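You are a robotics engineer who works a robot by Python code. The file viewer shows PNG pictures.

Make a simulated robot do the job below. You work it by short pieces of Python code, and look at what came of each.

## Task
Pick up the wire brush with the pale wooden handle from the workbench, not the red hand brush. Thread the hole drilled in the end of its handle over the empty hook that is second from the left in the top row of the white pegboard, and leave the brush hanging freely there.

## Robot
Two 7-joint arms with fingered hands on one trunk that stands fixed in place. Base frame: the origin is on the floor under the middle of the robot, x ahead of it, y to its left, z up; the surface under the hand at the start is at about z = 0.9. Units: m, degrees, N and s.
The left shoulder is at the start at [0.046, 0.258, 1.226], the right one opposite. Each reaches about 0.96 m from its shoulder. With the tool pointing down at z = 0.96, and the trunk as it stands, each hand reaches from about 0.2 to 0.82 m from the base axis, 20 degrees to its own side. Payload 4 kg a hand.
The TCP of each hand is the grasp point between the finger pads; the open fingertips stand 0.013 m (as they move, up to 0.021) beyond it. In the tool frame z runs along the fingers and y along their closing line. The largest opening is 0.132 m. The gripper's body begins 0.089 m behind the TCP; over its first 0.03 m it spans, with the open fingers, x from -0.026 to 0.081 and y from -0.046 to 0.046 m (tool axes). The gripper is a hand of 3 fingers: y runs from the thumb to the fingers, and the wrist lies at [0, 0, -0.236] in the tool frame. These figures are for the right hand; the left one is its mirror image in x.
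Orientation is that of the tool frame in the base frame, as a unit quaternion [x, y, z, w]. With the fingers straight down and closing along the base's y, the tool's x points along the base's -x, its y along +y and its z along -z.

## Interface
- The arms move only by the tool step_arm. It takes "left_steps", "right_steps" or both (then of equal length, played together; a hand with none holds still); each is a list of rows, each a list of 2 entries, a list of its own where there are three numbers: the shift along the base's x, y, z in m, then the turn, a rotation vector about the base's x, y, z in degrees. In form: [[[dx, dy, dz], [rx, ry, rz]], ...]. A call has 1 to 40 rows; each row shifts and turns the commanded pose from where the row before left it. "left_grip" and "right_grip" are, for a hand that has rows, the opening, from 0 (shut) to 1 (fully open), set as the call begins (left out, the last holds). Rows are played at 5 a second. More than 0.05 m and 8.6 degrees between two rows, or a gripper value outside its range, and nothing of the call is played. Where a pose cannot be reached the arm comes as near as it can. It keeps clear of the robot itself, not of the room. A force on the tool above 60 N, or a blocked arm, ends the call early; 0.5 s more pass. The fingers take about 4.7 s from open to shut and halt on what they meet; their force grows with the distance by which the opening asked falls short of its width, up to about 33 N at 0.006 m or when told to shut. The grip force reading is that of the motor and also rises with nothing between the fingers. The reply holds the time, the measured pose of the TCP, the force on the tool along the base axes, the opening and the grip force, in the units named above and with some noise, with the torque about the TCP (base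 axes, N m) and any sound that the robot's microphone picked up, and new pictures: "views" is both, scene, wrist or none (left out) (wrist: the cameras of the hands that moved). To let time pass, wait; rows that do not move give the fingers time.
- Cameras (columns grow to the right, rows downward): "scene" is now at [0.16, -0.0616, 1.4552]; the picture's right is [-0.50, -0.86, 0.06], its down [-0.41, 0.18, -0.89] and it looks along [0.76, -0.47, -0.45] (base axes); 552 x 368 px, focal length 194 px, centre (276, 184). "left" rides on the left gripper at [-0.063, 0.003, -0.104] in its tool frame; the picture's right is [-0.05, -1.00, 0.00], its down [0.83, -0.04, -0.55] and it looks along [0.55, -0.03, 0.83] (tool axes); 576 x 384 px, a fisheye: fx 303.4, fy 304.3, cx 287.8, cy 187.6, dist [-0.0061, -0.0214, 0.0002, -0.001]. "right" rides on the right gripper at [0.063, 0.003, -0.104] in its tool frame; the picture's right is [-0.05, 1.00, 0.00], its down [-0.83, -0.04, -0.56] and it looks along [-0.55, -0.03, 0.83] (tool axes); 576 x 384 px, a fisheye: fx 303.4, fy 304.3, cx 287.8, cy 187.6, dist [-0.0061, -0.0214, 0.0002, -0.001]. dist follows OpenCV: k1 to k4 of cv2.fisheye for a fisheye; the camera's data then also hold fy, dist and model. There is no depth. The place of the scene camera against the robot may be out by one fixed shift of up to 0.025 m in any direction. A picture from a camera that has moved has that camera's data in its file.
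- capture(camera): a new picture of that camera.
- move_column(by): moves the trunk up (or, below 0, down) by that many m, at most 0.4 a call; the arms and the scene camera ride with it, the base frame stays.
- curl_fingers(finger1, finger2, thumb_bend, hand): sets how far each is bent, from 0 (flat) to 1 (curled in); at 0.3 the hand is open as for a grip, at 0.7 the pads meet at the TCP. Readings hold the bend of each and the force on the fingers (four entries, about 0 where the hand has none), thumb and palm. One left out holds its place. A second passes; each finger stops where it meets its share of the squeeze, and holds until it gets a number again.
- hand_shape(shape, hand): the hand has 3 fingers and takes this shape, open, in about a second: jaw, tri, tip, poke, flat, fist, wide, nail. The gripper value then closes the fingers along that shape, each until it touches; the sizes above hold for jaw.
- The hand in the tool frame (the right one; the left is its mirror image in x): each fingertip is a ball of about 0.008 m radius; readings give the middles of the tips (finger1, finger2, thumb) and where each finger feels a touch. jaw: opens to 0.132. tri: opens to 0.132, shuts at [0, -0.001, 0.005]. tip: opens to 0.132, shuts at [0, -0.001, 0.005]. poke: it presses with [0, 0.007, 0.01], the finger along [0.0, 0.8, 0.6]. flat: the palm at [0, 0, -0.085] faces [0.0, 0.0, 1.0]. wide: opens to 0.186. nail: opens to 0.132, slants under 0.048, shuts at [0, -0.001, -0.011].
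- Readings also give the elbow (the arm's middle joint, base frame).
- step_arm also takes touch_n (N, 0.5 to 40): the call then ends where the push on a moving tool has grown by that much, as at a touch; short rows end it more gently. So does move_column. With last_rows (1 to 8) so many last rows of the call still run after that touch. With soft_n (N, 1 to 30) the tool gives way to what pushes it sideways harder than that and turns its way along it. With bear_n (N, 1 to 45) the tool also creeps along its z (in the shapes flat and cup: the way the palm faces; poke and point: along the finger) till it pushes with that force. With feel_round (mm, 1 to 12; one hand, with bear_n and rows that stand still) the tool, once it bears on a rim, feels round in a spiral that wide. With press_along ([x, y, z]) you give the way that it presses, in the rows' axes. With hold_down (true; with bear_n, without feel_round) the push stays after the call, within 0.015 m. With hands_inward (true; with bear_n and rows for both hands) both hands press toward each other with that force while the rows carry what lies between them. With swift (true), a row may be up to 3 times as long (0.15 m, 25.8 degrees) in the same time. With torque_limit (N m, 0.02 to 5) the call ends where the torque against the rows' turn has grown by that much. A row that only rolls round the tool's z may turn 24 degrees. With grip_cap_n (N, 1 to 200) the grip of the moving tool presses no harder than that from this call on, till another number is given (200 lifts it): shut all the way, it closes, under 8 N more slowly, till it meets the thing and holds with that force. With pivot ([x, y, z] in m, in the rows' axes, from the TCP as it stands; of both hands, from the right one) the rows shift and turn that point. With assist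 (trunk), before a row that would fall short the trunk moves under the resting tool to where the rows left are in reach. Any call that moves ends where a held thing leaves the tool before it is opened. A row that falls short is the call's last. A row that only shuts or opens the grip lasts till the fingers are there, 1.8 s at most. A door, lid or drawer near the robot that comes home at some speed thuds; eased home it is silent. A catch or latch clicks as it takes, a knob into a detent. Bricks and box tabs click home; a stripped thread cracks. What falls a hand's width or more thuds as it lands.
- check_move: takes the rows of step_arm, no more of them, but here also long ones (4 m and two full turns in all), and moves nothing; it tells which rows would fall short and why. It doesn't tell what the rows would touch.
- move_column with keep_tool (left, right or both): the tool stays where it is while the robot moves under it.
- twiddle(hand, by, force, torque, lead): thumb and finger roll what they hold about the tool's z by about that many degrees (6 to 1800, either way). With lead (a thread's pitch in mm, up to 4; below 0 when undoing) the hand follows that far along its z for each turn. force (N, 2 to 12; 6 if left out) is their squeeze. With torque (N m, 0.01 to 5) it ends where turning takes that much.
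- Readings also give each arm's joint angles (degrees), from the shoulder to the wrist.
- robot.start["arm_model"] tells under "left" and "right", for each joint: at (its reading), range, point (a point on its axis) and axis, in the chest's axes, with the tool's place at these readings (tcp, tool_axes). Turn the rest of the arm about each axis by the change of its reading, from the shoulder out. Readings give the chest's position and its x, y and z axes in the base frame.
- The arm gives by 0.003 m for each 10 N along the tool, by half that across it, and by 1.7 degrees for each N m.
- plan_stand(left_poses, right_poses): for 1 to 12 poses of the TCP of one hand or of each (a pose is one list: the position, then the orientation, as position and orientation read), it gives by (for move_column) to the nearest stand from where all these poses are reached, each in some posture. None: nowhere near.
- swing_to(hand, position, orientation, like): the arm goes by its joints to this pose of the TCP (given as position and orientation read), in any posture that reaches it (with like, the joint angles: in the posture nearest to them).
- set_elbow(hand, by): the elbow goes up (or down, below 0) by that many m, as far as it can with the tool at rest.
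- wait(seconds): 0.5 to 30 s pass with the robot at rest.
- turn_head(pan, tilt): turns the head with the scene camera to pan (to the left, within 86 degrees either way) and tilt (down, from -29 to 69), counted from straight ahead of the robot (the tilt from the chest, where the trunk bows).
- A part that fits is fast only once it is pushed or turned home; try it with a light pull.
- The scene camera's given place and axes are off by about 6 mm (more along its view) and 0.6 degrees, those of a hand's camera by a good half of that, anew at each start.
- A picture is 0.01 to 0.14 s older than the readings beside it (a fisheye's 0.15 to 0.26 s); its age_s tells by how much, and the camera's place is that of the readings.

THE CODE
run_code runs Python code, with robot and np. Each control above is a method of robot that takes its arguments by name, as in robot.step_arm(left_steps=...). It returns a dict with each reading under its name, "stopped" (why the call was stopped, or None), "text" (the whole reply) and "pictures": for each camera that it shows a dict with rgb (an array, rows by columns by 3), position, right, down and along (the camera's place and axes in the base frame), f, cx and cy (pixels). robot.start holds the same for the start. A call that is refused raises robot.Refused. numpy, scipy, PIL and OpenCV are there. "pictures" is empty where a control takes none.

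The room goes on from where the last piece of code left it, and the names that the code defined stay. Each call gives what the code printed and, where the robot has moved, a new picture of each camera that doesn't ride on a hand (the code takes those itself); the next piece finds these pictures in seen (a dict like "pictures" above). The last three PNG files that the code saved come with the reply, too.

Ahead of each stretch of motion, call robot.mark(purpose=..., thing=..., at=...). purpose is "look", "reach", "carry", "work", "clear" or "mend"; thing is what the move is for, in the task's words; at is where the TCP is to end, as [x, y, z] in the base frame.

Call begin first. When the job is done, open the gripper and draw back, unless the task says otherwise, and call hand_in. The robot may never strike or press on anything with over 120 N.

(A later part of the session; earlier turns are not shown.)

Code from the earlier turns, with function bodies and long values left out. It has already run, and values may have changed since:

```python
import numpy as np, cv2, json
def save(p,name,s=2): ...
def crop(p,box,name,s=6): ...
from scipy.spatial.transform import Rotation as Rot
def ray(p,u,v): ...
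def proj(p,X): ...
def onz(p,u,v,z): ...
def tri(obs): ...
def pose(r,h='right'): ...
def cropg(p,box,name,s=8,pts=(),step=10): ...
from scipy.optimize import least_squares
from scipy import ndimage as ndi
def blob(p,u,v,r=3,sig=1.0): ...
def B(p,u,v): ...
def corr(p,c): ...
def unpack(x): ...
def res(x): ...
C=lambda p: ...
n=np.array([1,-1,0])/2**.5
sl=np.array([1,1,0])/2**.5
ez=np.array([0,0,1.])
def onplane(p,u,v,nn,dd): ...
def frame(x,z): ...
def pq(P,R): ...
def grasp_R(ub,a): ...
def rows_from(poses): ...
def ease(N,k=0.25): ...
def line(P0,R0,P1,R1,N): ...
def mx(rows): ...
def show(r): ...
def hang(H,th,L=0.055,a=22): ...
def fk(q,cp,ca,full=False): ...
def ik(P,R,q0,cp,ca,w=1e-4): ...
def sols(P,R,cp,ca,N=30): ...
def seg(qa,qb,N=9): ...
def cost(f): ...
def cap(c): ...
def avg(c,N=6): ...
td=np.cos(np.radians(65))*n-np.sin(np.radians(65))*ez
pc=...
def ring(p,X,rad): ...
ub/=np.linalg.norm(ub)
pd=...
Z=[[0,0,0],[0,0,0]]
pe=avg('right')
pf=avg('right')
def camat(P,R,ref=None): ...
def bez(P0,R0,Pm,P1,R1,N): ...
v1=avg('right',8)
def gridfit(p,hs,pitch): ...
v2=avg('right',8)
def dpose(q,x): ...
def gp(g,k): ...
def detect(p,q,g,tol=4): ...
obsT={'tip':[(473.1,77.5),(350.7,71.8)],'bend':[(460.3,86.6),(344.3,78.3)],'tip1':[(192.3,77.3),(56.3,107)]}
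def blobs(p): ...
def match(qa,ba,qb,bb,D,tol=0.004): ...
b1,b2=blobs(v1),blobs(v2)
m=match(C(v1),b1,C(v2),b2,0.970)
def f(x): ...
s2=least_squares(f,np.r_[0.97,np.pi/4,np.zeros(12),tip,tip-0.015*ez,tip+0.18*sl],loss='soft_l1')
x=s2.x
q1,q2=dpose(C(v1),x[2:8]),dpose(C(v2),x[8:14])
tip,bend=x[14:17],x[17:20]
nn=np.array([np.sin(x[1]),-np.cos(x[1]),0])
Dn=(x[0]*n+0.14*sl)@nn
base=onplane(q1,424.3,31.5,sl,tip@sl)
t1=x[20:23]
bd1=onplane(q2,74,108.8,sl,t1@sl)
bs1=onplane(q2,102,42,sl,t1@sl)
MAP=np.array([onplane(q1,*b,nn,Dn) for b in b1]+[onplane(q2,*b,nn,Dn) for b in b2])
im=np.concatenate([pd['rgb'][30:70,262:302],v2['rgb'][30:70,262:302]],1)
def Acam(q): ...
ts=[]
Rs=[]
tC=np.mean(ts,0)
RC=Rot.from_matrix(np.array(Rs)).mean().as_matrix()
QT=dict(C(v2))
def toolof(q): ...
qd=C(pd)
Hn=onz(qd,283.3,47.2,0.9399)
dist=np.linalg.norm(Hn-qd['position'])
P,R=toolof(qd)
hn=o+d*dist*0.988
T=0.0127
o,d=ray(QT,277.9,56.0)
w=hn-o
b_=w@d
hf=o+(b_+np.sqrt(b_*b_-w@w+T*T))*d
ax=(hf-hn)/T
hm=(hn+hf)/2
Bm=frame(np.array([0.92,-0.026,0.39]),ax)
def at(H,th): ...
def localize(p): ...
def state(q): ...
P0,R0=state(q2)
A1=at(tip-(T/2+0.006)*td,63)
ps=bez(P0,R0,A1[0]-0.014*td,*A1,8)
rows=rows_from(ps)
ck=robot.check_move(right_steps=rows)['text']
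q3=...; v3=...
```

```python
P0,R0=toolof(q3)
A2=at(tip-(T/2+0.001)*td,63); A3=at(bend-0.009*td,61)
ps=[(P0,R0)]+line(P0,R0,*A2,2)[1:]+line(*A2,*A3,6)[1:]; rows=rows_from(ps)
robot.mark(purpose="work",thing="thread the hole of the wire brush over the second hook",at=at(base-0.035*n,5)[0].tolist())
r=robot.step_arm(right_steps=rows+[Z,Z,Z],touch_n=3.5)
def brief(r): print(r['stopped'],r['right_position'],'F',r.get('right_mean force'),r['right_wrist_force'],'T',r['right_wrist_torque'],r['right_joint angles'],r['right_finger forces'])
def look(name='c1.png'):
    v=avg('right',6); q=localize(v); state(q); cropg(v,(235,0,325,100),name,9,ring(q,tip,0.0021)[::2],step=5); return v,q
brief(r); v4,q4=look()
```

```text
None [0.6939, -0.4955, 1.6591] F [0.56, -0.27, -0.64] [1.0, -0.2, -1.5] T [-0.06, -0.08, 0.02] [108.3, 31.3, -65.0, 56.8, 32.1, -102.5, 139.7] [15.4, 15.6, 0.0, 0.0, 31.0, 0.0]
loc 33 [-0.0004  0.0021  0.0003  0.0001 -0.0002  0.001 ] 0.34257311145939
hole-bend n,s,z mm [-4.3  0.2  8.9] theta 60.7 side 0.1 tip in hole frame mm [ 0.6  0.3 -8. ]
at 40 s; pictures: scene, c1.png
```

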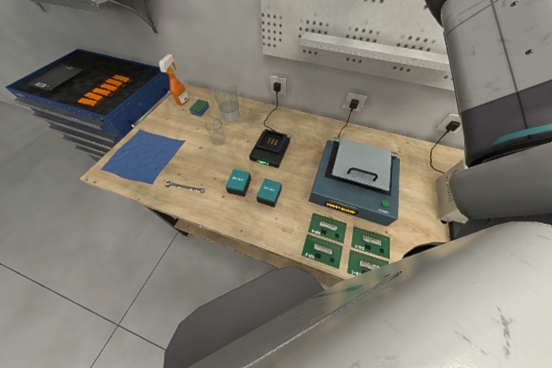

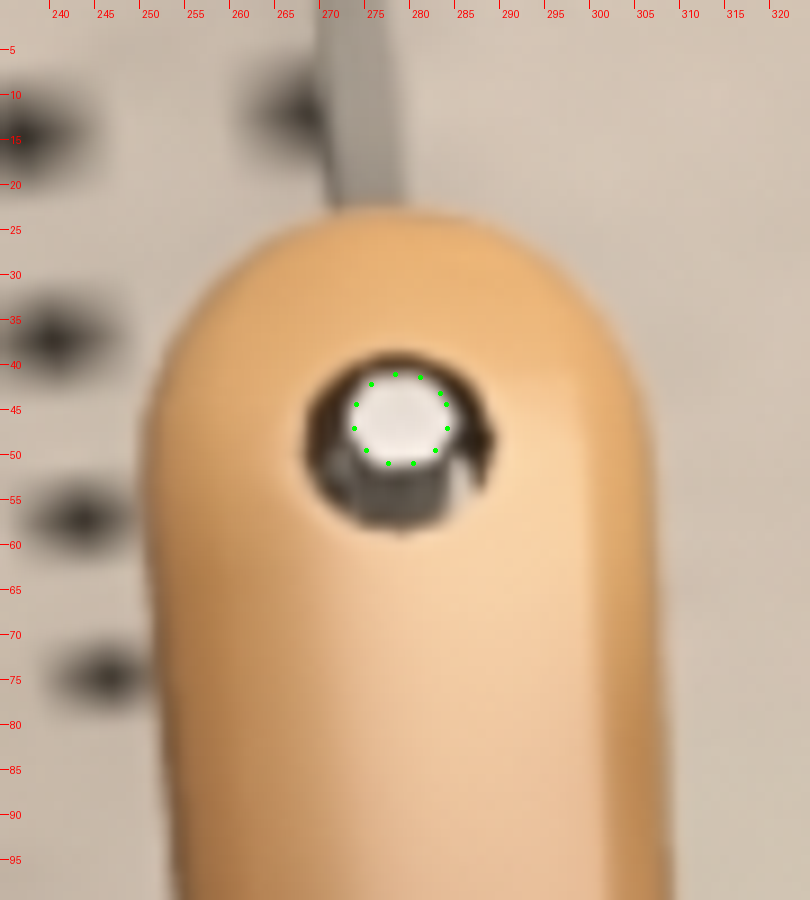

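```python
ta,sa=np.radians(65),np.radians(4.5)
wire=np.array([[-l*np.cos(ta),l*np.sin(ta)] for l in np.linspace(18,0,145)]+[[l*np.cos(sa),-l*np.sin(sa)] for l in np.linspace(0,40,321)])
def clear(c,th,D=8.5,TT=12.7,rw=2.2):
    t=np.radians(th); w=wire-c; a=w@[np.cos(t),-np.sin(t)]; u=w@[np.sin(t),np.cos(t)]
    dx=np.abs(a)-TT/2; dy=D/2-np.abs(u)
    return (np.hypot(np.maximum(dx,0),np.maximum(dy,0))+np.minimum(np.maximum(dx,dy),0)).min()-rw
mid=(ta+sa)/2; e1=np.array([np.cos(mid),-np.sin(mid)]); e2=np.array([np.sin(mid),np.cos(mid)])
path=[]
for s_ in np.arange(-7,9.1,1.0):
    best=max(((clear(s_*e1+o*e2,th),o,th) for o in np.arange(1,6.5,0.1) for th in np.arange(4,66,1.0)))
    path.append((s_*e1+best[1]*e2,best[2])); print(s_,np.round(best,2))
cs=ndi.gaussian_filter1d(np.array([np.r_[c,th] for c,th in path]),0.6,axis=0,mode='nearest')
cs[:,2]=np.minimum(cs[:,2],61)
PB=[at(bend+(c[0]*n+c[1]*ez)/1000,c[2]) for c in cs]
rows=rows_from([toolof(q4)]+PB); print(mx(rows))
ck=robot.check_move(right_steps=rows)['text']; print(ck)
if 'every row' in ck:
    rows=rows[:8]; rows=[[list(np.array(a)/2),list(np.array(b)/2)] for a,b in rows for _ in (0,1)]
    r=robot.step_arm(right_steps=rows+[Z,Z],touch_n=5); brief(r); v5,q5=look()
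```

```text
-7.0 [ 1.73  4.3  64.  ]
-6.0 [ 1.24  3.5  58.  ]
-5.0 [ 0.83  3.   54.  ]
-4.0 [ 0.5  2.7 50. ]
-3.0 [ 0.28  2.4  46.  ]
-2.0 [ 0.12  2.2  42.  ]
-1.0 [ 0.02  2.1  39.  ]
0.0 [-0.03  2.   35.  ]
1.0 [ 0.02  2.1  31.  ]
2.0 [ 0.14  2.2  27.  ]
3.0 [ 0.29  2.4  23.  ]
4.0 [ 0.53  2.7  19.  ]
5.0 [ 0.82  3.2  14.  ]
6.0 [ 1.25  3.7  10.  ]
7.0 [1.74 4.1  7.  ]
8.0 [1.96 4.7  4.  ]
9.0 [1.95 5.2  5.  ]
(np.float64(0.0050153798427329714), np.float64(4.661252060736445))
every row is in reach
right fingertips at the last pose, as now bent (base frame): [[0.719, -0.541, 1.635], [0.724, -0.546, 1.612], [0.744, -0.521, 1.623]]
stopped in row 8 (right hand): the force on the tool changed by as much as was asked; the commanded pose now lies on the row's line, as far along as the tool got [0.6966, -0.4972, 1.6515] F None [2.3, -2.6, 0.3] T [-0.06, -0.05, -0.02] [105.4, 35.1, -66.7, 64.2, 28.9, -100.4, 143.4] [14.6, 15.6, 0.0, 0.0, 30.5, 0.0]
loc 32 [ 0.0006  0.0008  0.0018  0.0004 -0.0015 -0.0009] 0.32696799507267776
hole-bend n,s,z mm [-2.1  0.7  6.3] theta 54.9 side -0.4 tip in hole frame mm [  1.2   0.9 -11.3]
at 42 s; pictures: scene, c1.png
```

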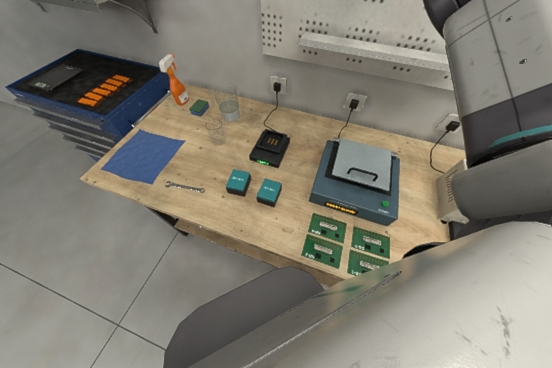

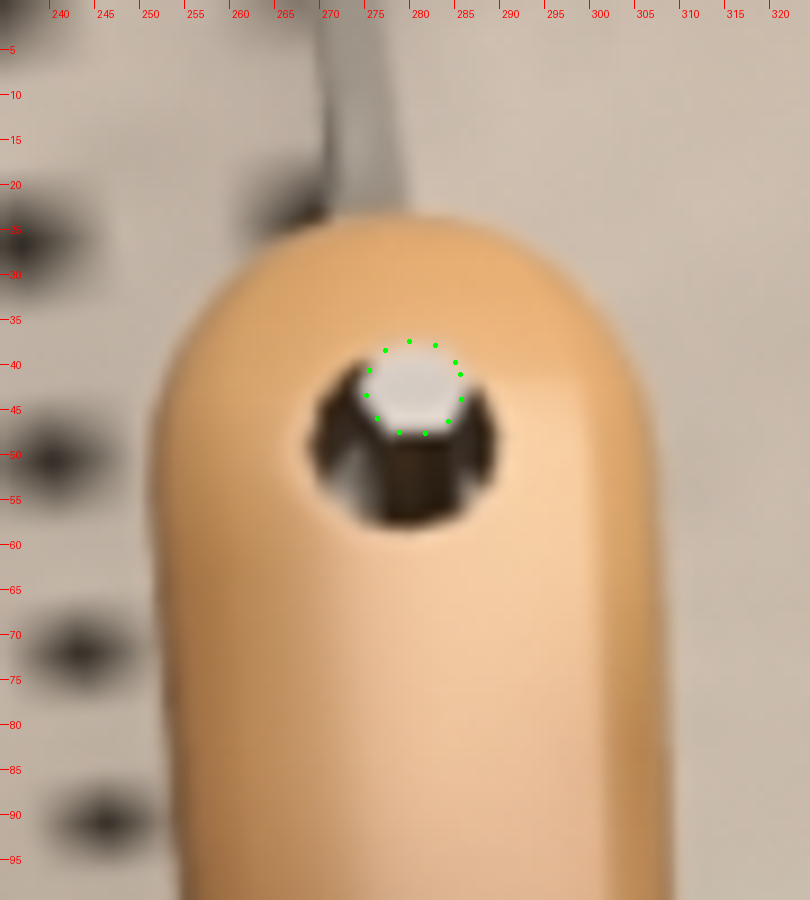

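```python
F0=np.array([0,-0.1,-1.25])
def force(r,th):
    F=np.array(r.get('right_mean force') or r['right_wrist_force'])-F0; t=np.radians(th)
    print('F n,s,z',np.round([F@n,F@sl,F[2]],2),'u,a',np.round([F@n*np.sin(t)+F[2]*np.cos(t),F@n*np.cos(t)-F[2]*np.sin(t)],2),'Ts',round(np.array(r['right_wrist_torque'])@sl,3))
r=robot.wait(seconds=0.8); brief(r); force(r,55); v5,q5=look()
print(r['text'])
```

```text
None [0.6965, -0.4975, 1.6513] F [1.55, -1.66, 0.32] [1.7, -2.0, 0.1] T [-0.06, -0.03, -0.02] [105.4, 35.2, -66.6, 64.3, 29.0, -100.5, 143.4] [14.4, 15.8, 0.0, 0.0, 30.8, 0.0]
F n,s,z [ 2.2  -0.01  1.57] u,a [ 2.7  -0.02] Ts -0.064
loc 33 [ 0.0007  0.001   0.0018 -0.0001 -0.0012 -0.0017] 0.35163159077167117
hole-bend n,s,z mm [-2.   0.5  6.1] theta 54.9 side -0.4 tip in hole frame mm [  1.2   0.7 -11.5]
clock: 43.0
left_position: [0.4106, 0.2573, 1.6469]
left_orientation: [0.0, 1.0, 0.0, -0.001]
left_wrist_force: [-0.9, 0.7, -0.1]
left_mean force: [-0.05, -0.19, 0.17]
left_wrist_torque: [-0.02, -0.01, -0.03]
left_grip_width: 0.1318
left_grasp_force: 0.0
left_shape: jaw
left_bend: [0.3, 0.3, 0.3]
left_finger forces: [0.1, 0.0, 0.1, 0.0, 0.0, 0.0]
left_fingertips: [[-0.0119, 0.0736, 0.0052], [0.0118, 0.0735, 0.0046], [-0.0002, -0.0746, 0.0035]]
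left_joint angles: [-17.8, 146.4, 44.7, 69.6, -40.6, 114.8, -66.9]
left_elbow: [0.1217, 0.4253, 1.7048]
right_position: [0.6965, -0.4975, 1.6513]
right_orientation: [0.8, -0.349, 0.438, 0.215]
right_wrist_force: [1.7, -2.0, 0.1]
right_mean force: [1.55, -1.66, 0.32]
right_wrist_torque: [-0.06, -0.03, -0.02]
right_grip_width: 0.0177
right_grasp_force: 33.0
right_shape: jaw
right_bend: [0.66, 0.66, 0.64]
right_finger forces: [14.4, 15.8, 0.0, 0.0, 30.8, 0.0]
right_fingertips: [[0.0118, 0.0147, 0.005], [-0.0118, 0.0154, 0.0043], [-0.0003, -0.0168, 0.0032]]
right_touch: [[0.011, 0.0095, 0.0057], [-0.0107, 0.0098, 0.0043], [-0.0003, -0.0112, 0.003]]
right_joint angles: [105.4, 35.2, -66.6, 64.3, 29.0, -100.5, 143.4]
right_elbow: [0.2904, -0.4298, 1.5229]
trunk travel left (down, up): [-0.458, 0.004]
chest position: [-0.0254, -0.0, 1.4319]
chest axes: [[1.0, 0.0, -0.0035], [0.0, 1.0, 0.0006], [0.0035, -0.0006, 1.0]]
head pan, tilt: [-25.1, 57.9]
stops so far: 1
at 43 s; pictures: scene, c1.png
```

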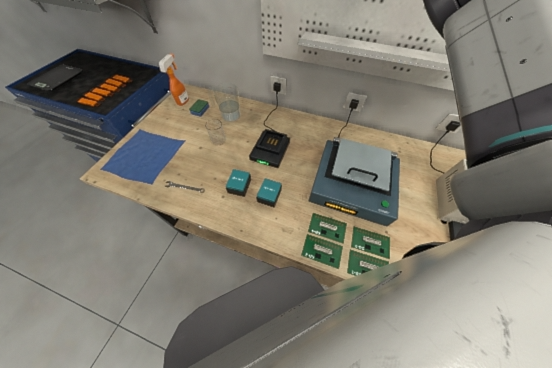

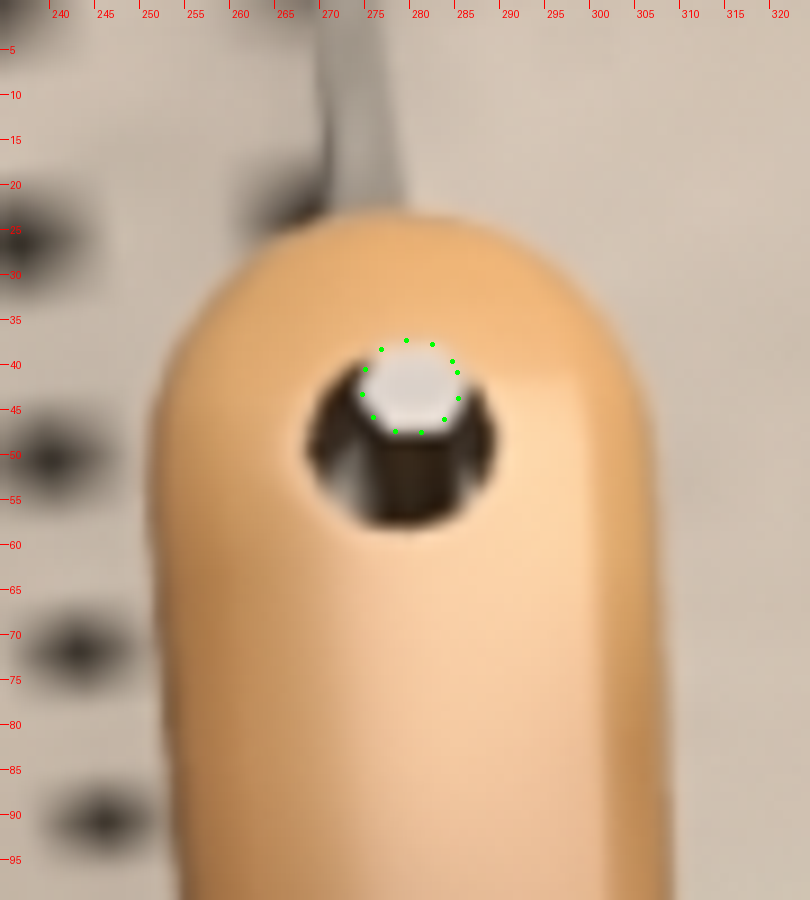

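```python
from scipy.interpolate import interp1d
SS=np.arange(-7,9.1,1.0); csf=interp1d(SS,cs,axis=0)
def pb_(s_,off=0.,lat=0.):
    c=csf(s_); t=np.radians(c[2]); return at(bend+(c[0]*n+c[1]*ez+off*(np.sin(t)*n+np.cos(t)*ez)+lat*sl)/1000,c[2])
def adv(q,s0,s1,off,tn=6):
    global r
    N=max(2,int(round(abs(s1-s0)*1.5)))
    ps=[toolof(q)]+[pb_(s_,off) for s_ in np.linspace(s0,s1,N+1)[1:]]
    r=robot.step_arm(right_steps=rows_from(ps)+[Z,Z,Z],touch_n=tn); brief(r); force(r,csf(s1)[2]); v,q=look()
    P,R=toolof(q); H=(P+R@hm-bend)*1000; h2=np.array([H@n,H[2]]); print('s,o',h2@e1,h2@e2); return v,q
v6,q6=adv(q5,-5.2,-2.5,1.5)
```

```text
None [0.7009, -0.5029, 1.6434] F [0.02, 0.56, 0.56] [0.2, 0.3, 1.3] T [-0.02, 0.01, 0.02] [100.0, 41.2, -67.9, 74.7, 21.2, -94.8, 148.9] [13.1, 15.8, 0.0, 0.0, 29.8, 0.0]
F n,s,z [-0.45  0.48  1.81] u,a [ 0.99 -1.58] Ts -0.007
loc 38 [ 0.0007  0.0005  0.0002  0.0003 -0.0006  0.0003] 0.3149259103222078
hole-bend n,s,z mm [-0.4 -0.   5.6] theta 44.1 side 0.2 tip in hole frame mm [  2.5   0.1 -12.6]
s,o -3.4975695795597344 4.419611759629785
at 45 s; pictures: scene, c1.png
```

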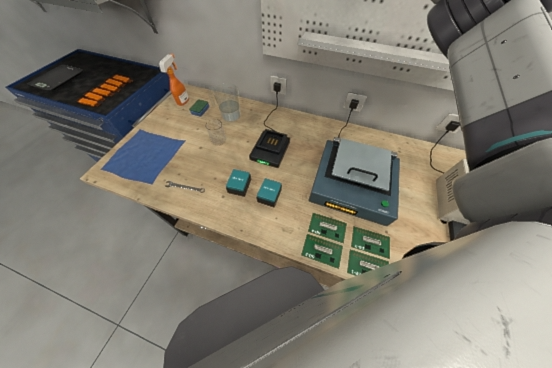

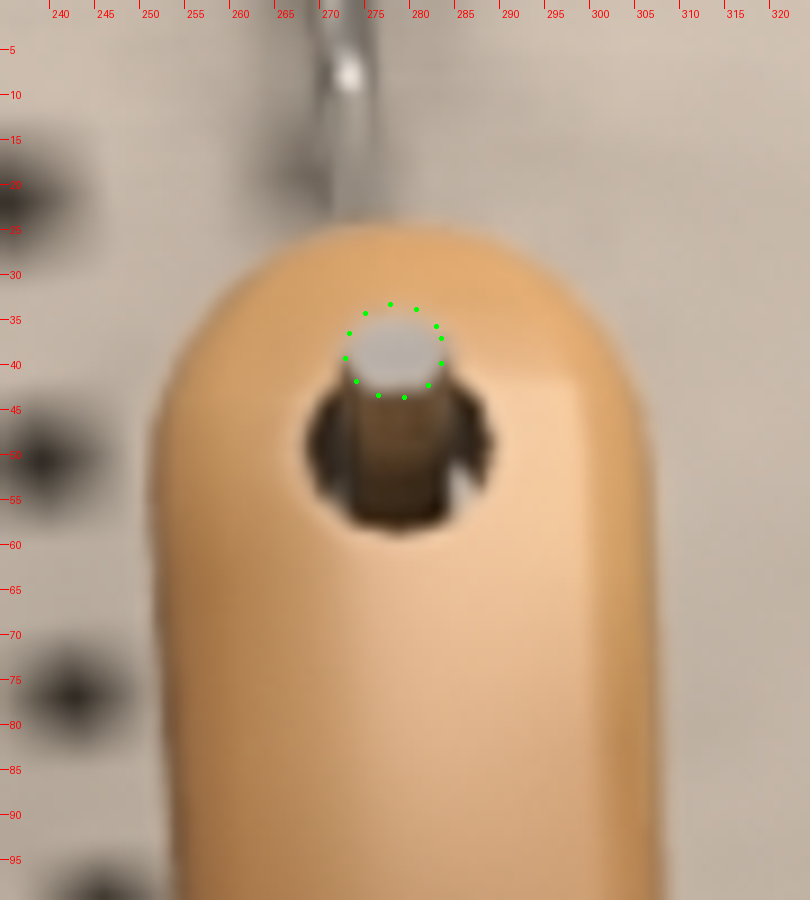

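```python
def widths(p,vs=(50,70,100,230,280,300,310,320,330,345)):
    g=p['rgb'].astype(float); sat=(g[...,0]-g[...,2])/(g.sum(2)+1); out=[]
    for v in vs:
        row=ndi.gaussian_filter1d(sat[v-1:v+2].mean(0),0.8); d=np.gradient(row)
        def sub(i): return i+0.5*(d[i-1]-d[i+1])/(d[i-1]-2*d[i]+d[i+1])
        l=sub(240+d[240:280].argmax()); rr=sub(300+d[300:335].argmin()); out.append(round(rr-l,1))
    return np.array(out)
for p in (v2,v3,v4,v5,v6): print(widths(p))
im=np.concatenate([p['rgb'][0:375,240:340] for p in (v3,v5,v6)],1)
cropg(dict(rgb=im),(0,0,300,375),'c1.png',4,step=10)
```

```text
[56.6 56.  54.7 43.8 38.  55.1 58.1 52.  55.  55.3]
[56.3 56.1 54.5 43.7 63.5 59.1 93.3 64.8 61.  55.8]
[56.4 55.9 54.6 43.5 38.7 61.5 66.1 99.3 62.8 56.3]
[55.8 55.7 54.3 43.6 39.  40.4 44.6 51.6 59.2 57.5]
[55.2 55.3 53.9 44.  39.4 40.3 44.  50.8 55.3 57.7]
at 45 s; pictures: c1.png
```

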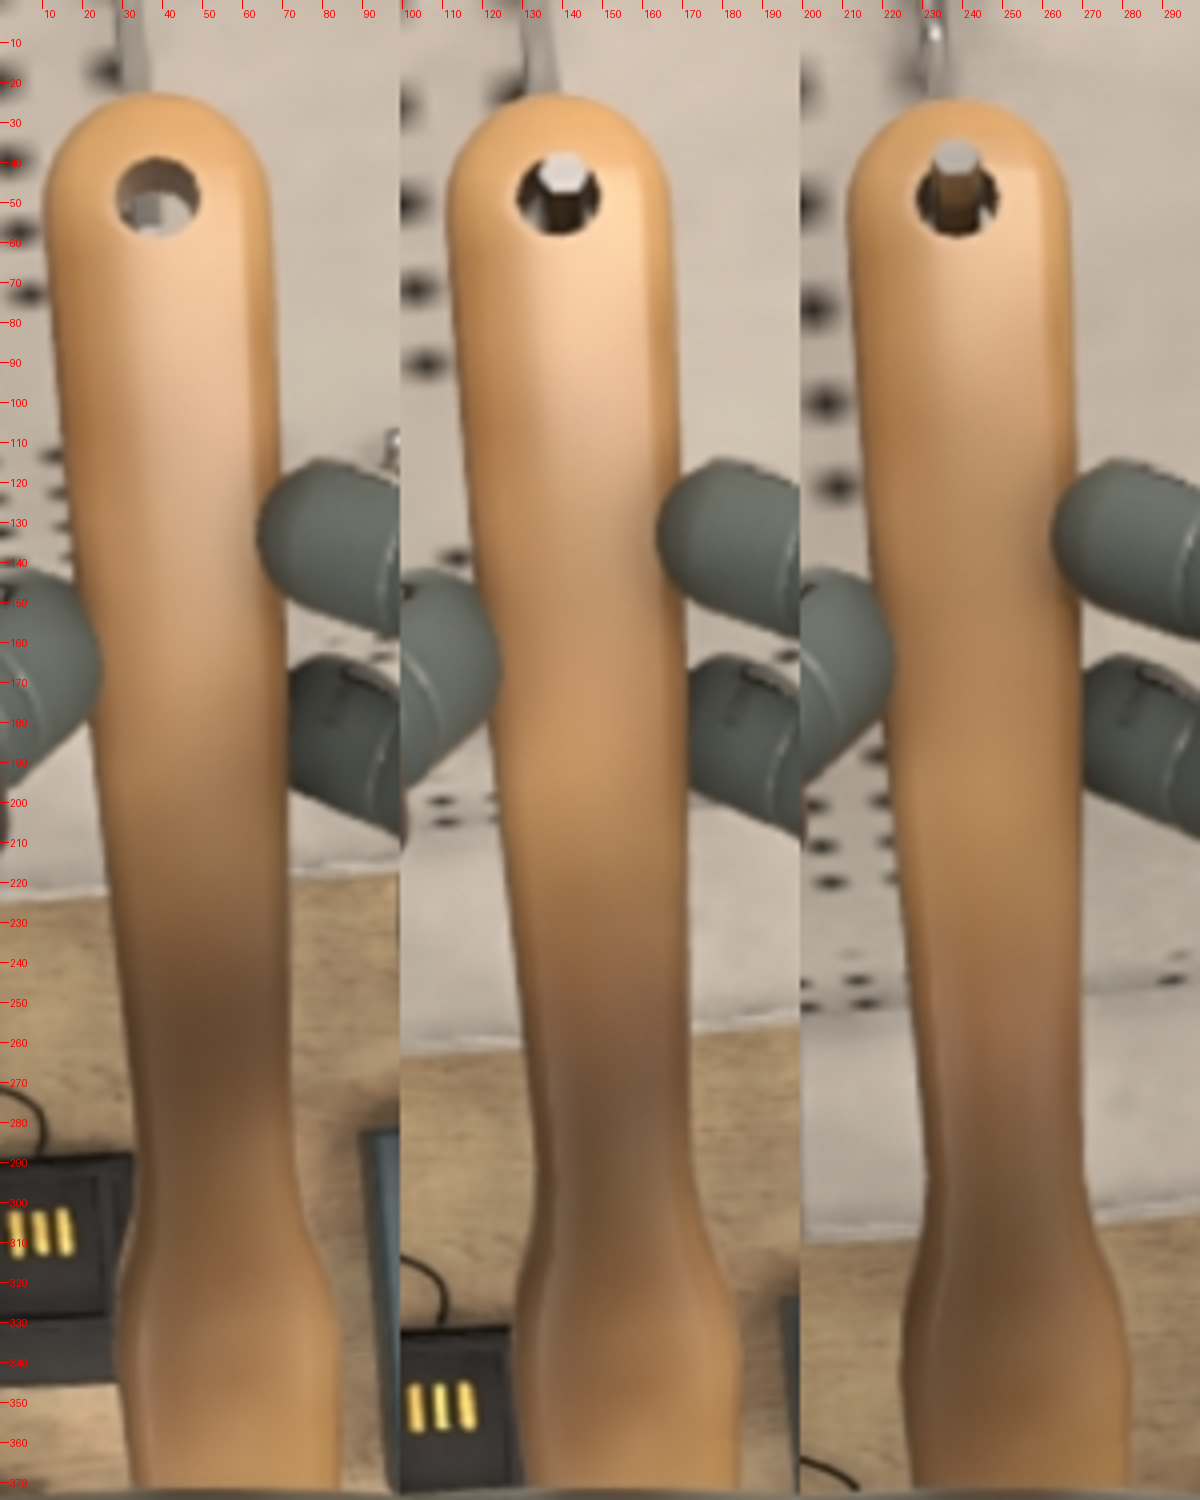

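```python
ax0=ax.copy(); Bm0=Bm.copy(); T=0.0122; DH=dist*0.988-0.0046
def setbrush(w,uv=(278.6,48.9)):
    global hm,ax,Bm
    o,d=ray(QT,*uv); dd=(DH+0.006)*(56.4/w-1); hn_=o+d*(DH+dd)
    Rr=Rot.from_rotvec(np.array([0,-1,0])*dd/0.047).as_matrix(); ax=Rr@ax0; Bm=Rr@Bm0; hm=hn_+ax*T/2
    print('a',np.degrees(np.arctan2(-ax[0],ax[2])).round(1))
setbrush(55.2); state(q6); setbrush(55.7); state(q6)
def look(name='c1.png'):
    v=avg('right',6); q=localize(v); w=widths(v,(50,55,60)).mean()+56.4-widths(v4,(50,55,60)).mean(); print('w',w); setbrush(w); state(q); cropg(v,(235,0,325,100),name,9,ring(q,tip,0.0021)[::2],step=5); return v,q
def force(r,th):
    F=np.array(r.get('right_mean force') or r['right_wrist_force'])-F0; t=np.radians(th); Fa=F@n*np.cos(t)-F[2]*np.sin(t); Ts=np.array(r['right_wrist_torque'])@sl
    print('F n,s,z',np.round([F@n,F@sl,F[2]],2),'u,a',np.round([F@n*np.sin(t)+F[2]*np.cos(t),Fa],2),'Ts',round(Ts,3),'couple',round(Ts+0.125*np.sin(t)-0.047*Fa,3))
v7,q7=adv(q6,-4.5,-3,0.0)
```

```text
a 26.7
hole-bend n,s,z mm [-2.4 -0.1  6.3] theta 47.5 side 0.3 tip in hole frame mm [  2.8  -0.  -10.8]
a 25.2
hole-bend n,s,z mm [-3.3 -0.   7. ] theta 46.0 side 0.3 tip in hole frame mm [ 3.3  0.  -9.6]
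None [0.7022, -0.5046, 1.6398] F [0.08, 0.14, -1.22] [0.1, 0.3, -1.3] T [-0.02, -0.06, 0.02] [99.5, 41.6, -67.6, 75.0, 20.9, -94.5, 149.1] [14.0, 15.5, 0.1, 0.0, 30.2, 0.1]
F n,s,z [-0.11  0.23  0.03] u,a [-0.06 -0.1 ] Ts -0.057 couple 0.038
loc 38 [ 0.0011  0.0004  0.0006 -0.0002 -0.0011 -0.0003] 0.32517987500800816
w 55.733333333333334
a 25.2
hole-bend n,s,z mm [-0.7 -1.1  3. ] theta 45.9 side 0.3 tip in hole frame mm [  4.2  -1.  -14.3]
s,o -2.332584837964011 2.049772988458857
at 46 s; pictures: scene, c1.png
```

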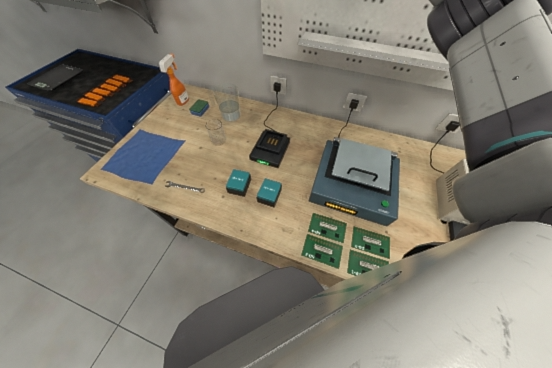

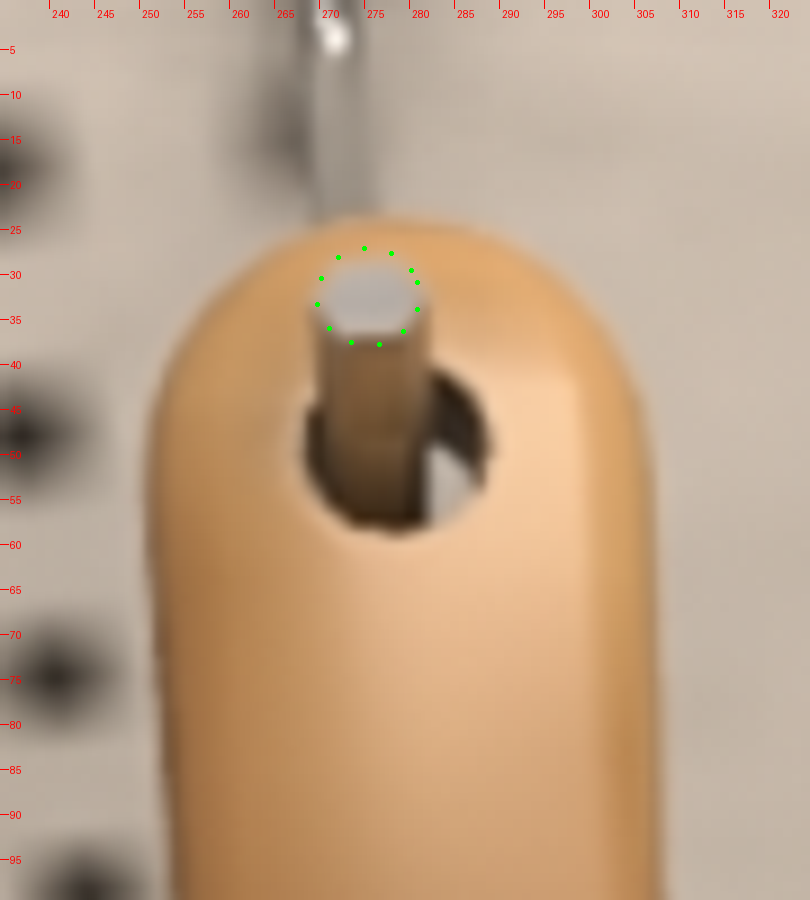

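```python
v8,q8=adv(q7,-2.6,1.5,0.0)
```

```text
None [0.7134, -0.5132, 1.6277] F [-2.19, 1.76, -4.86] [-2.0, 2.0, -6.7] T [-0.01, -0.04, 0.0] [93.6, 47.5, -73.2, 81.3, 5.2, -84.9, 159.5] [14.0, 16.7, 0.0, 0.0, 30.5, 0.0]
F n,s,z [-2.86 -0.23 -3.61] u,a [-4.55 -0.75] Ts -0.035 couple 0.061
loc 31 [ 0.0012  0.0006  0.0022 -0.0002 -0.0009  0.0006] 0.47235605137947523
w 55.2
a 26.7
hole-bend n,s,z mm [3.7 1.  0.4] theta 30.4 side -0.4 tip in hole frame mm [  7.9   1.2 -17.8]
s,o 2.8085660493653 2.4558674243529275
at 48 s; pictures: scene, c1.png
```

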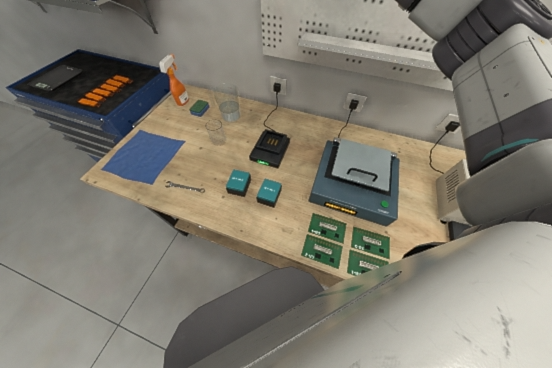

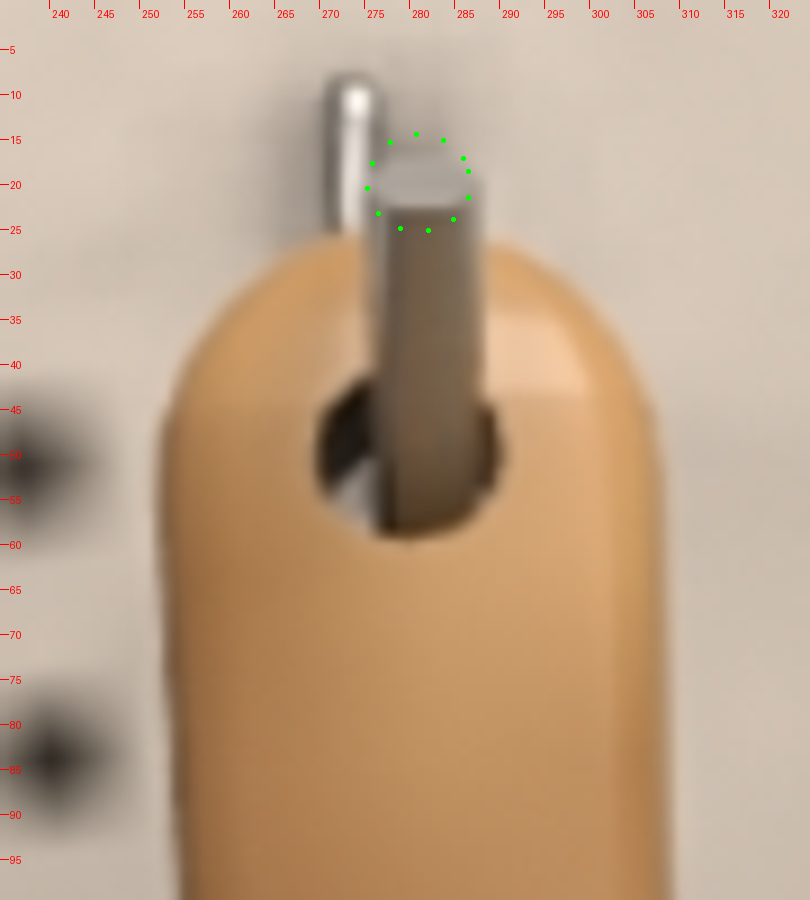

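```python
setbrush(55.2,(279.8,50.0))
v9,q9=adv(q8,2.0,9,-0.7)
```

```text
a 26.7
None [0.7319, -0.5328, 1.6202] F [-0.48, 0.42, -5.44] [-0.9, -0.2, -5.9] T [-0.02, -0.01, -0.04] [73.2, 45.2, -55.4, 73.1, -35.2, -65.8, 171.3] [14.5, 17.2, 0.0, 0.0, 32.3, 0.0]
F n,s,z [-0.71  0.03 -4.19] u,a [-4.23 -0.35] Ts -0.021 couple 0.006
loc 15 [ 0.0007  0.0006  0.003   0.0006 -0.0021  0.002 ] 0.61958253683453
w 54.766666666666666
a 27.9
hole-bend n,s,z mm [11.9 -0.1  1. ] theta 6.1 side 0.2 tip in hole frame mm [ 13.   -0.  -21.1]
s,o 9.204625591089215 7.632062344924996
at 51 s; pictures: scene, c1.png
```

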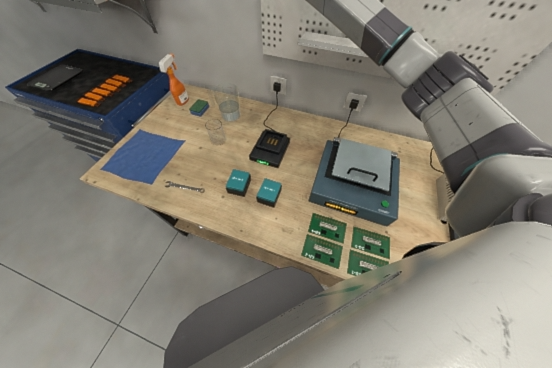

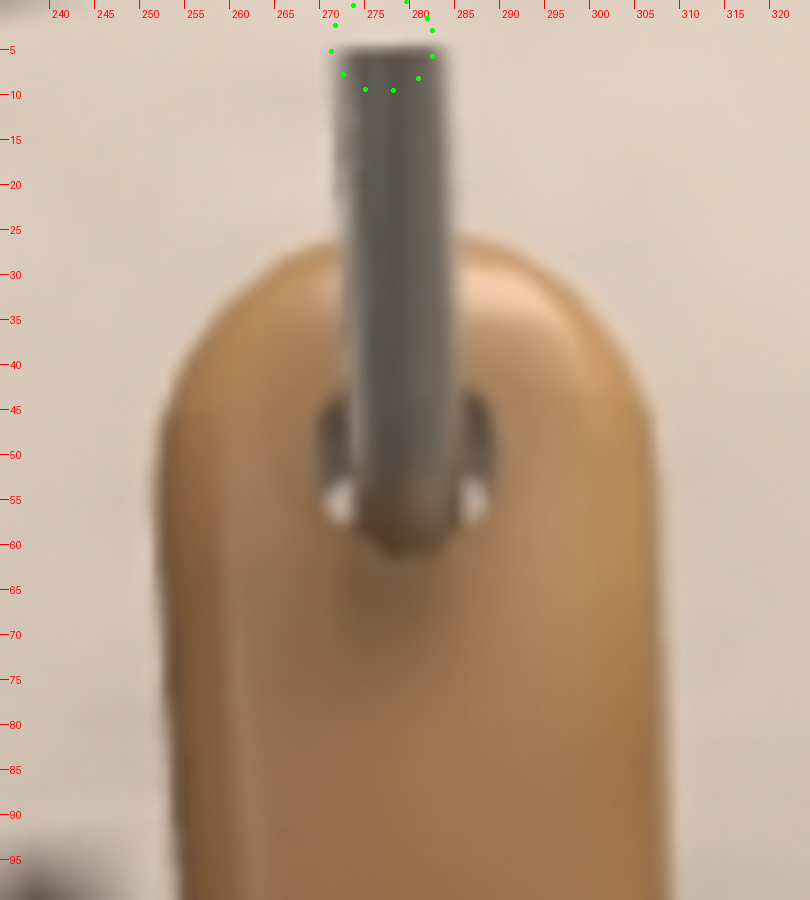

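```python
P0,R0=toolof(q9); H0=P0+R0@hm
sd=np.cos(sa)*n-np.sin(sa)*ez
ps=[(P0,R0)]+[at(H0+l*sd-dz*ez,th) for l,dz,th in [(0.001,0.0015,6),(0.004,0.0025,5.5),(0.008,0.0026,5),(0.013,0.0026,4.5),(0.018,0.0028,4),(0.021,0.0034,4),(0.022,0.0042,4)]]
rows=rows_from(ps); ck=robot.check_move(right_steps=rows)['text']; print(ck)
if 'every row' in ck:
    robot.mark(purpose="carry",thing="wire brush along the second hook, to hang there",at=ps[-1][0].tolist())
    r=robot.step_arm(right_steps=rows+[Z,Z,Z],touch_n=8); brief(r); force(r,4); v10,q10=look(); cropg(v10,(0,0,576,384),'right.png',2,step=50)
```

```text
every row is in reach
right fingertips at the last pose, as now bent (base frame): [[0.738, -0.559, 1.629], [0.744, -0.565, 1.607], [0.764, -0.541, 1.618]]
None [0.7471, -0.5496, 1.6156] F [0.29, 0.49, -0.52] [-0.1, -0.2, 0.4] T [-0.01, 0.0, -0.02] [68.4, 39.7, -44.2, 65.8, -45.8, -58.0, 172.1] [11.4, 17.5, 0.0, 0.0, 30.5, 0.0]
F n,s,z [-0.21  0.62  0.73] u,a [ 0.71 -0.26] Ts -0.007 couple 0.014
loc 14 [ 0.0011  0.0008  0.0058 -0.0001 -0.0006  0.0031] 1.0645563170966195
w 53.400000000000006
a 32.0
hole-bend n,s,z mm [35.8 -0.5 -3.1] theta 8.2 side 0.4 tip in hole frame mm [ 12.9  -0.8 -45.8]
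at 53 s; pictures: scene, c1.png, right.png
```

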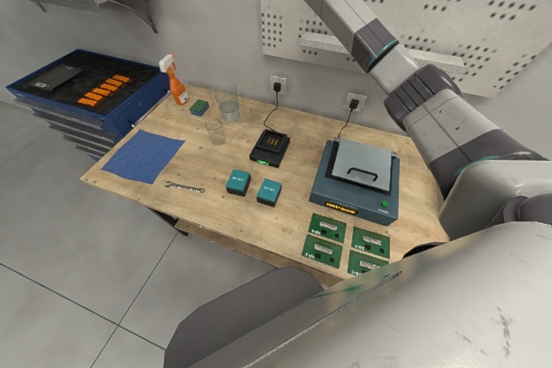

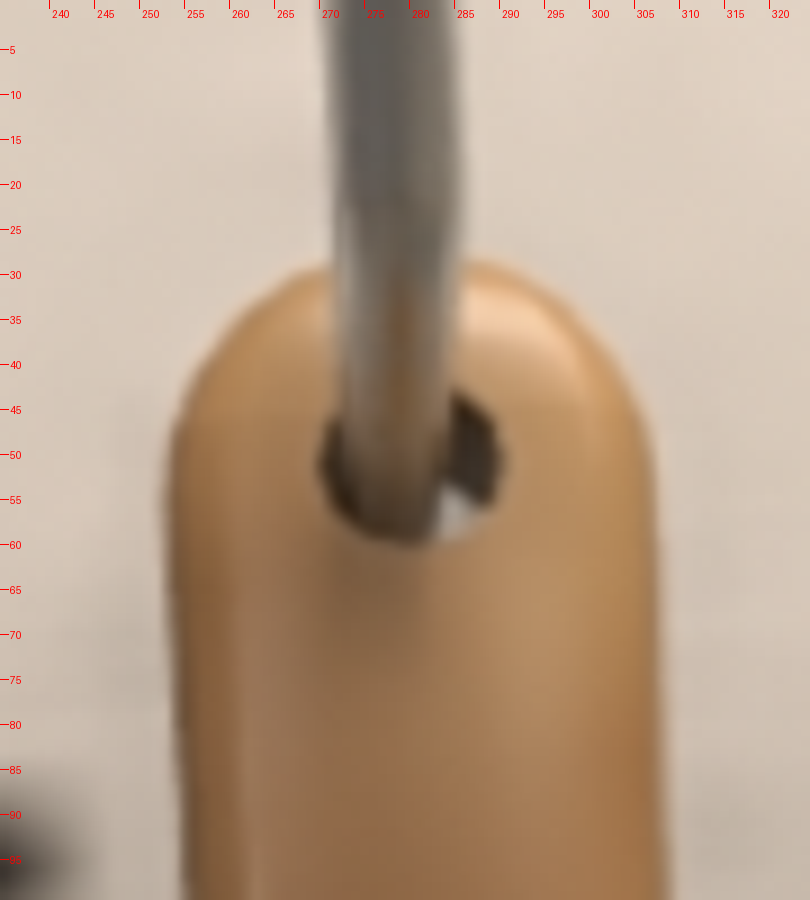

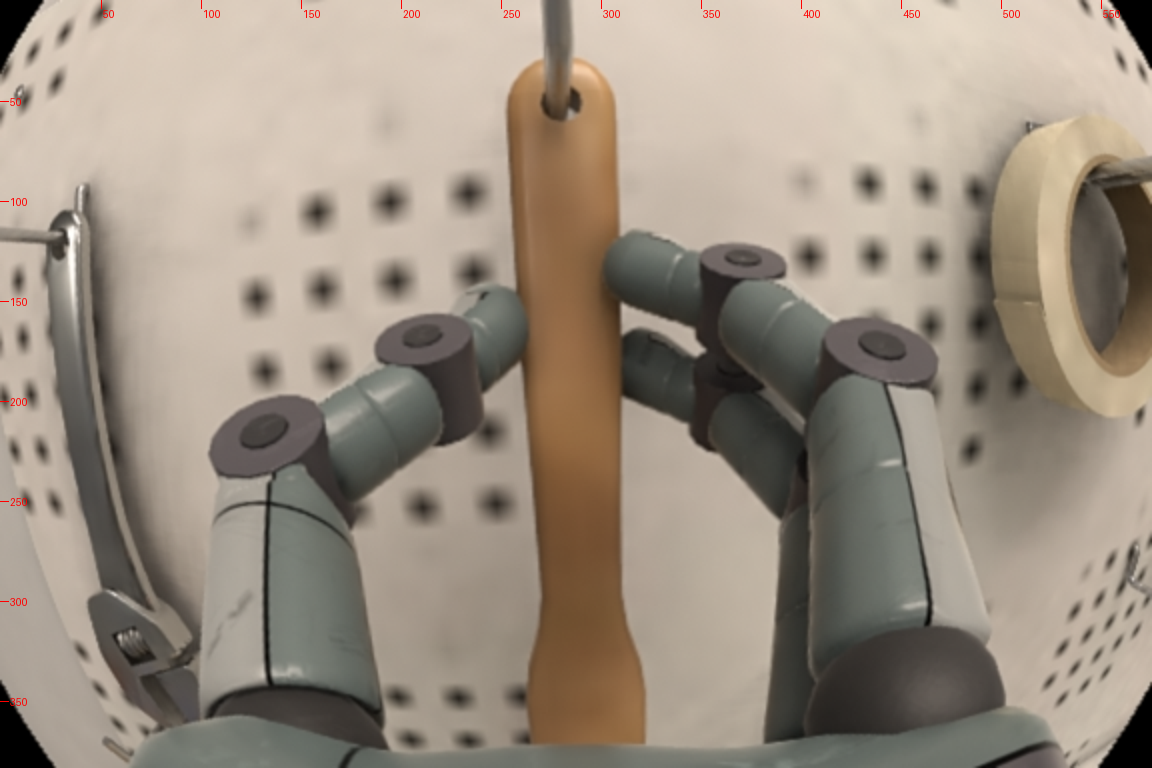

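```python
P0,R0=pose(r); P1=P0-0.15*n-0.02*ez; R1=Rot.from_rotvec(sl*np.radians(14)).as_matrix()@R0
rows=rows_from(line(P0,R0,P1,R1,10)); ck=robot.check_move(right_steps=rows)['text']; print(ck,R0[:,2],R1[:,2])
if 'every row' in ck:
    robot.mark(purpose="clear",thing="wire brush hanging on the second hook",at=P1.tolist())
    r=robot.step_arm(right_steps=[Z],right_grip=0.42); brief(r); print(r['right_grip_width'],[l for l in r['text'].split('\n') if 'sound' in l or 'hear' in l])
    if r['right_grip_width']>0.045:
        r=robot.step_arm(right_steps=rows); print(r['text'])
    v11=avg('right',3); cropg(v11,(0,0,576,384),'right.png',2,step=50)
```

```text
every row is in reach
right fingertips at the last pose, as now bent (base frame): [[0.634, -0.455, 1.609], [0.637, -0.458, 1.585], [0.658, -0.436, 1.597]] [ 0.6025 -0.6897  0.4017] [ 0.652  -0.7392  0.1687]
None [0.747, -0.5498, 1.6156] F [0.14, -0.1, 0.05] [0.8, 0.0, 0.2] T [0.0, -0.02, 0.01] [68.4, 39.6, -44.3, 65.7, -45.8, -58.1, 172.2] [0.1, 0.0, 0.0, 0.0, 0.0, 0.0]
0.0547 []
clock: 57.5
left_position: [0.411, 0.2588, 1.6466]
left_orientation: [0.0, 1.0, 0.0, -0.001]
left_wrist_force: [0.6, 0.9, 0.3]
left_wrist_torque: [0.01, -0.04, 0.02]
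left_grip_width: 0.1318
left_grasp_force: 0.1
left_shape: jaw
left_bend: [0.3, 0.3, 0.3]
left_finger forces: [0.0, 0.1, 0.0, 0.0, 0.1, 0.0]
left_fingertips: [[-0.0119, 0.0736, 0.0052], [0.0118, 0.0735, 0.0046], [-0.0002, -0.0746, 0.0035]]
left_joint angles: [-17.9, 146.4, 44.7, 69.6, -40.6, 114.7, -66.9]
left_elbow: [0.1217, 0.4263, 1.7093]
right_position: [0.642, -0.4434, 1.5961]
right_orientation: [0.586, -0.268, 0.697, 0.315]
right_wrist_force: [1.0, 0.1, -0.2]
right_wrist_torque: [-0.01, 0.01, 0.0]
right_grip_width: 0.055
right_grasp_force: 0.1
right_shape: jaw
right_bend: [0.53, 0.53, 0.53]
right_finger forces: [0.1, 0.0, 0.0, 0.0, 0.0, 0.0]
right_fingertips: [[0.0122, 0.0349, 0.0059], [-0.0123, 0.0345, 0.0052], [0.0003, -0.0369, 0.0042]]
right_joint angles: [59.7, 37.6, -38.3, 98.5, -32.1, -86.4, 147.8]
right_elbow: [0.2636, -0.4496, 1.3145]
right joints allow a turn about the tool's z of: [50.0, -360.0]
trunk travel left (down, up): [-0.458, 0.004]
chest position: [-0.0253, 0.0006, 1.4337]
chest axes: [[1.0, 0.0, -0.0028], [0.0, 1.0, 0.0001], [0.0028, -0.0001, 1.0]]
head pan, tilt: [-25.1, 57.9]
stops so far: 1
at 58 s; pictures: scene, right.png
```

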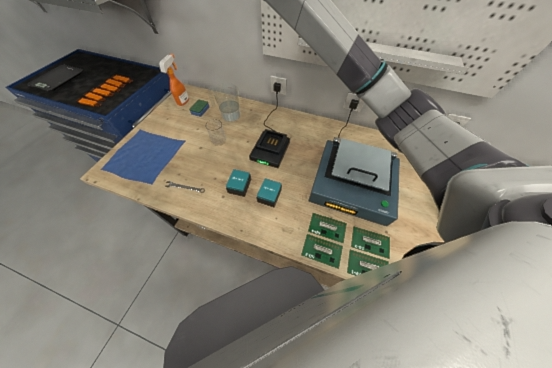

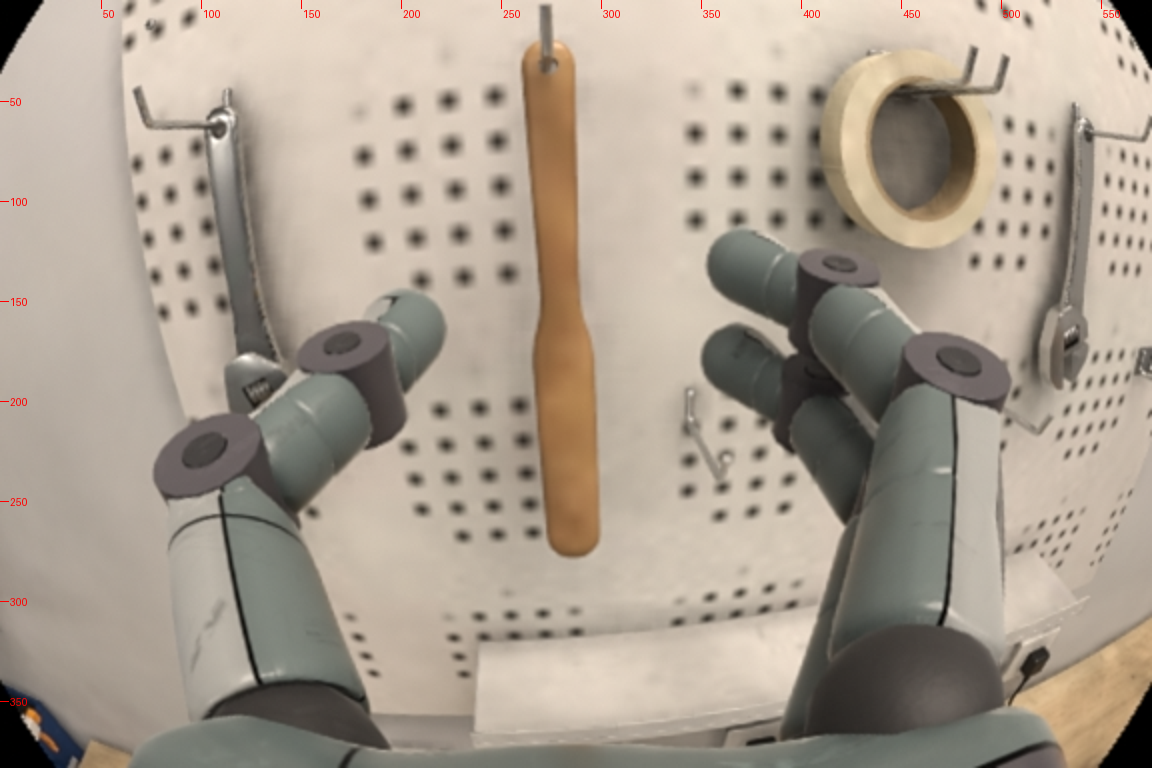

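```python
r=robot.wait(seconds=3)
va=cap('right'); r=robot.wait(seconds=0.6); vb=cap('right')
for p in (v11,va,vb):
    g=p['rgb'].astype(float)[:300,250:310]; m_=(g[...,0]-g[...,2])/(g.sum(2)+1)>0.17; vv,uu=np.nonzero(m_); print(m_.sum(),vv.min(),vv.max(),uu[vv>240].mean())
cropg(vb,(180,0,380,300),'c1.png',4,step=50)
ps_=cap('scene'); save(ps_,'scene.png')
```

```text
6002 22 277 35.652608213096556
6038 23 278 35.5945945945946
6058 23 278 35.55411255411256
at 61 s; pictures: scene, c1.png, scene.png
```

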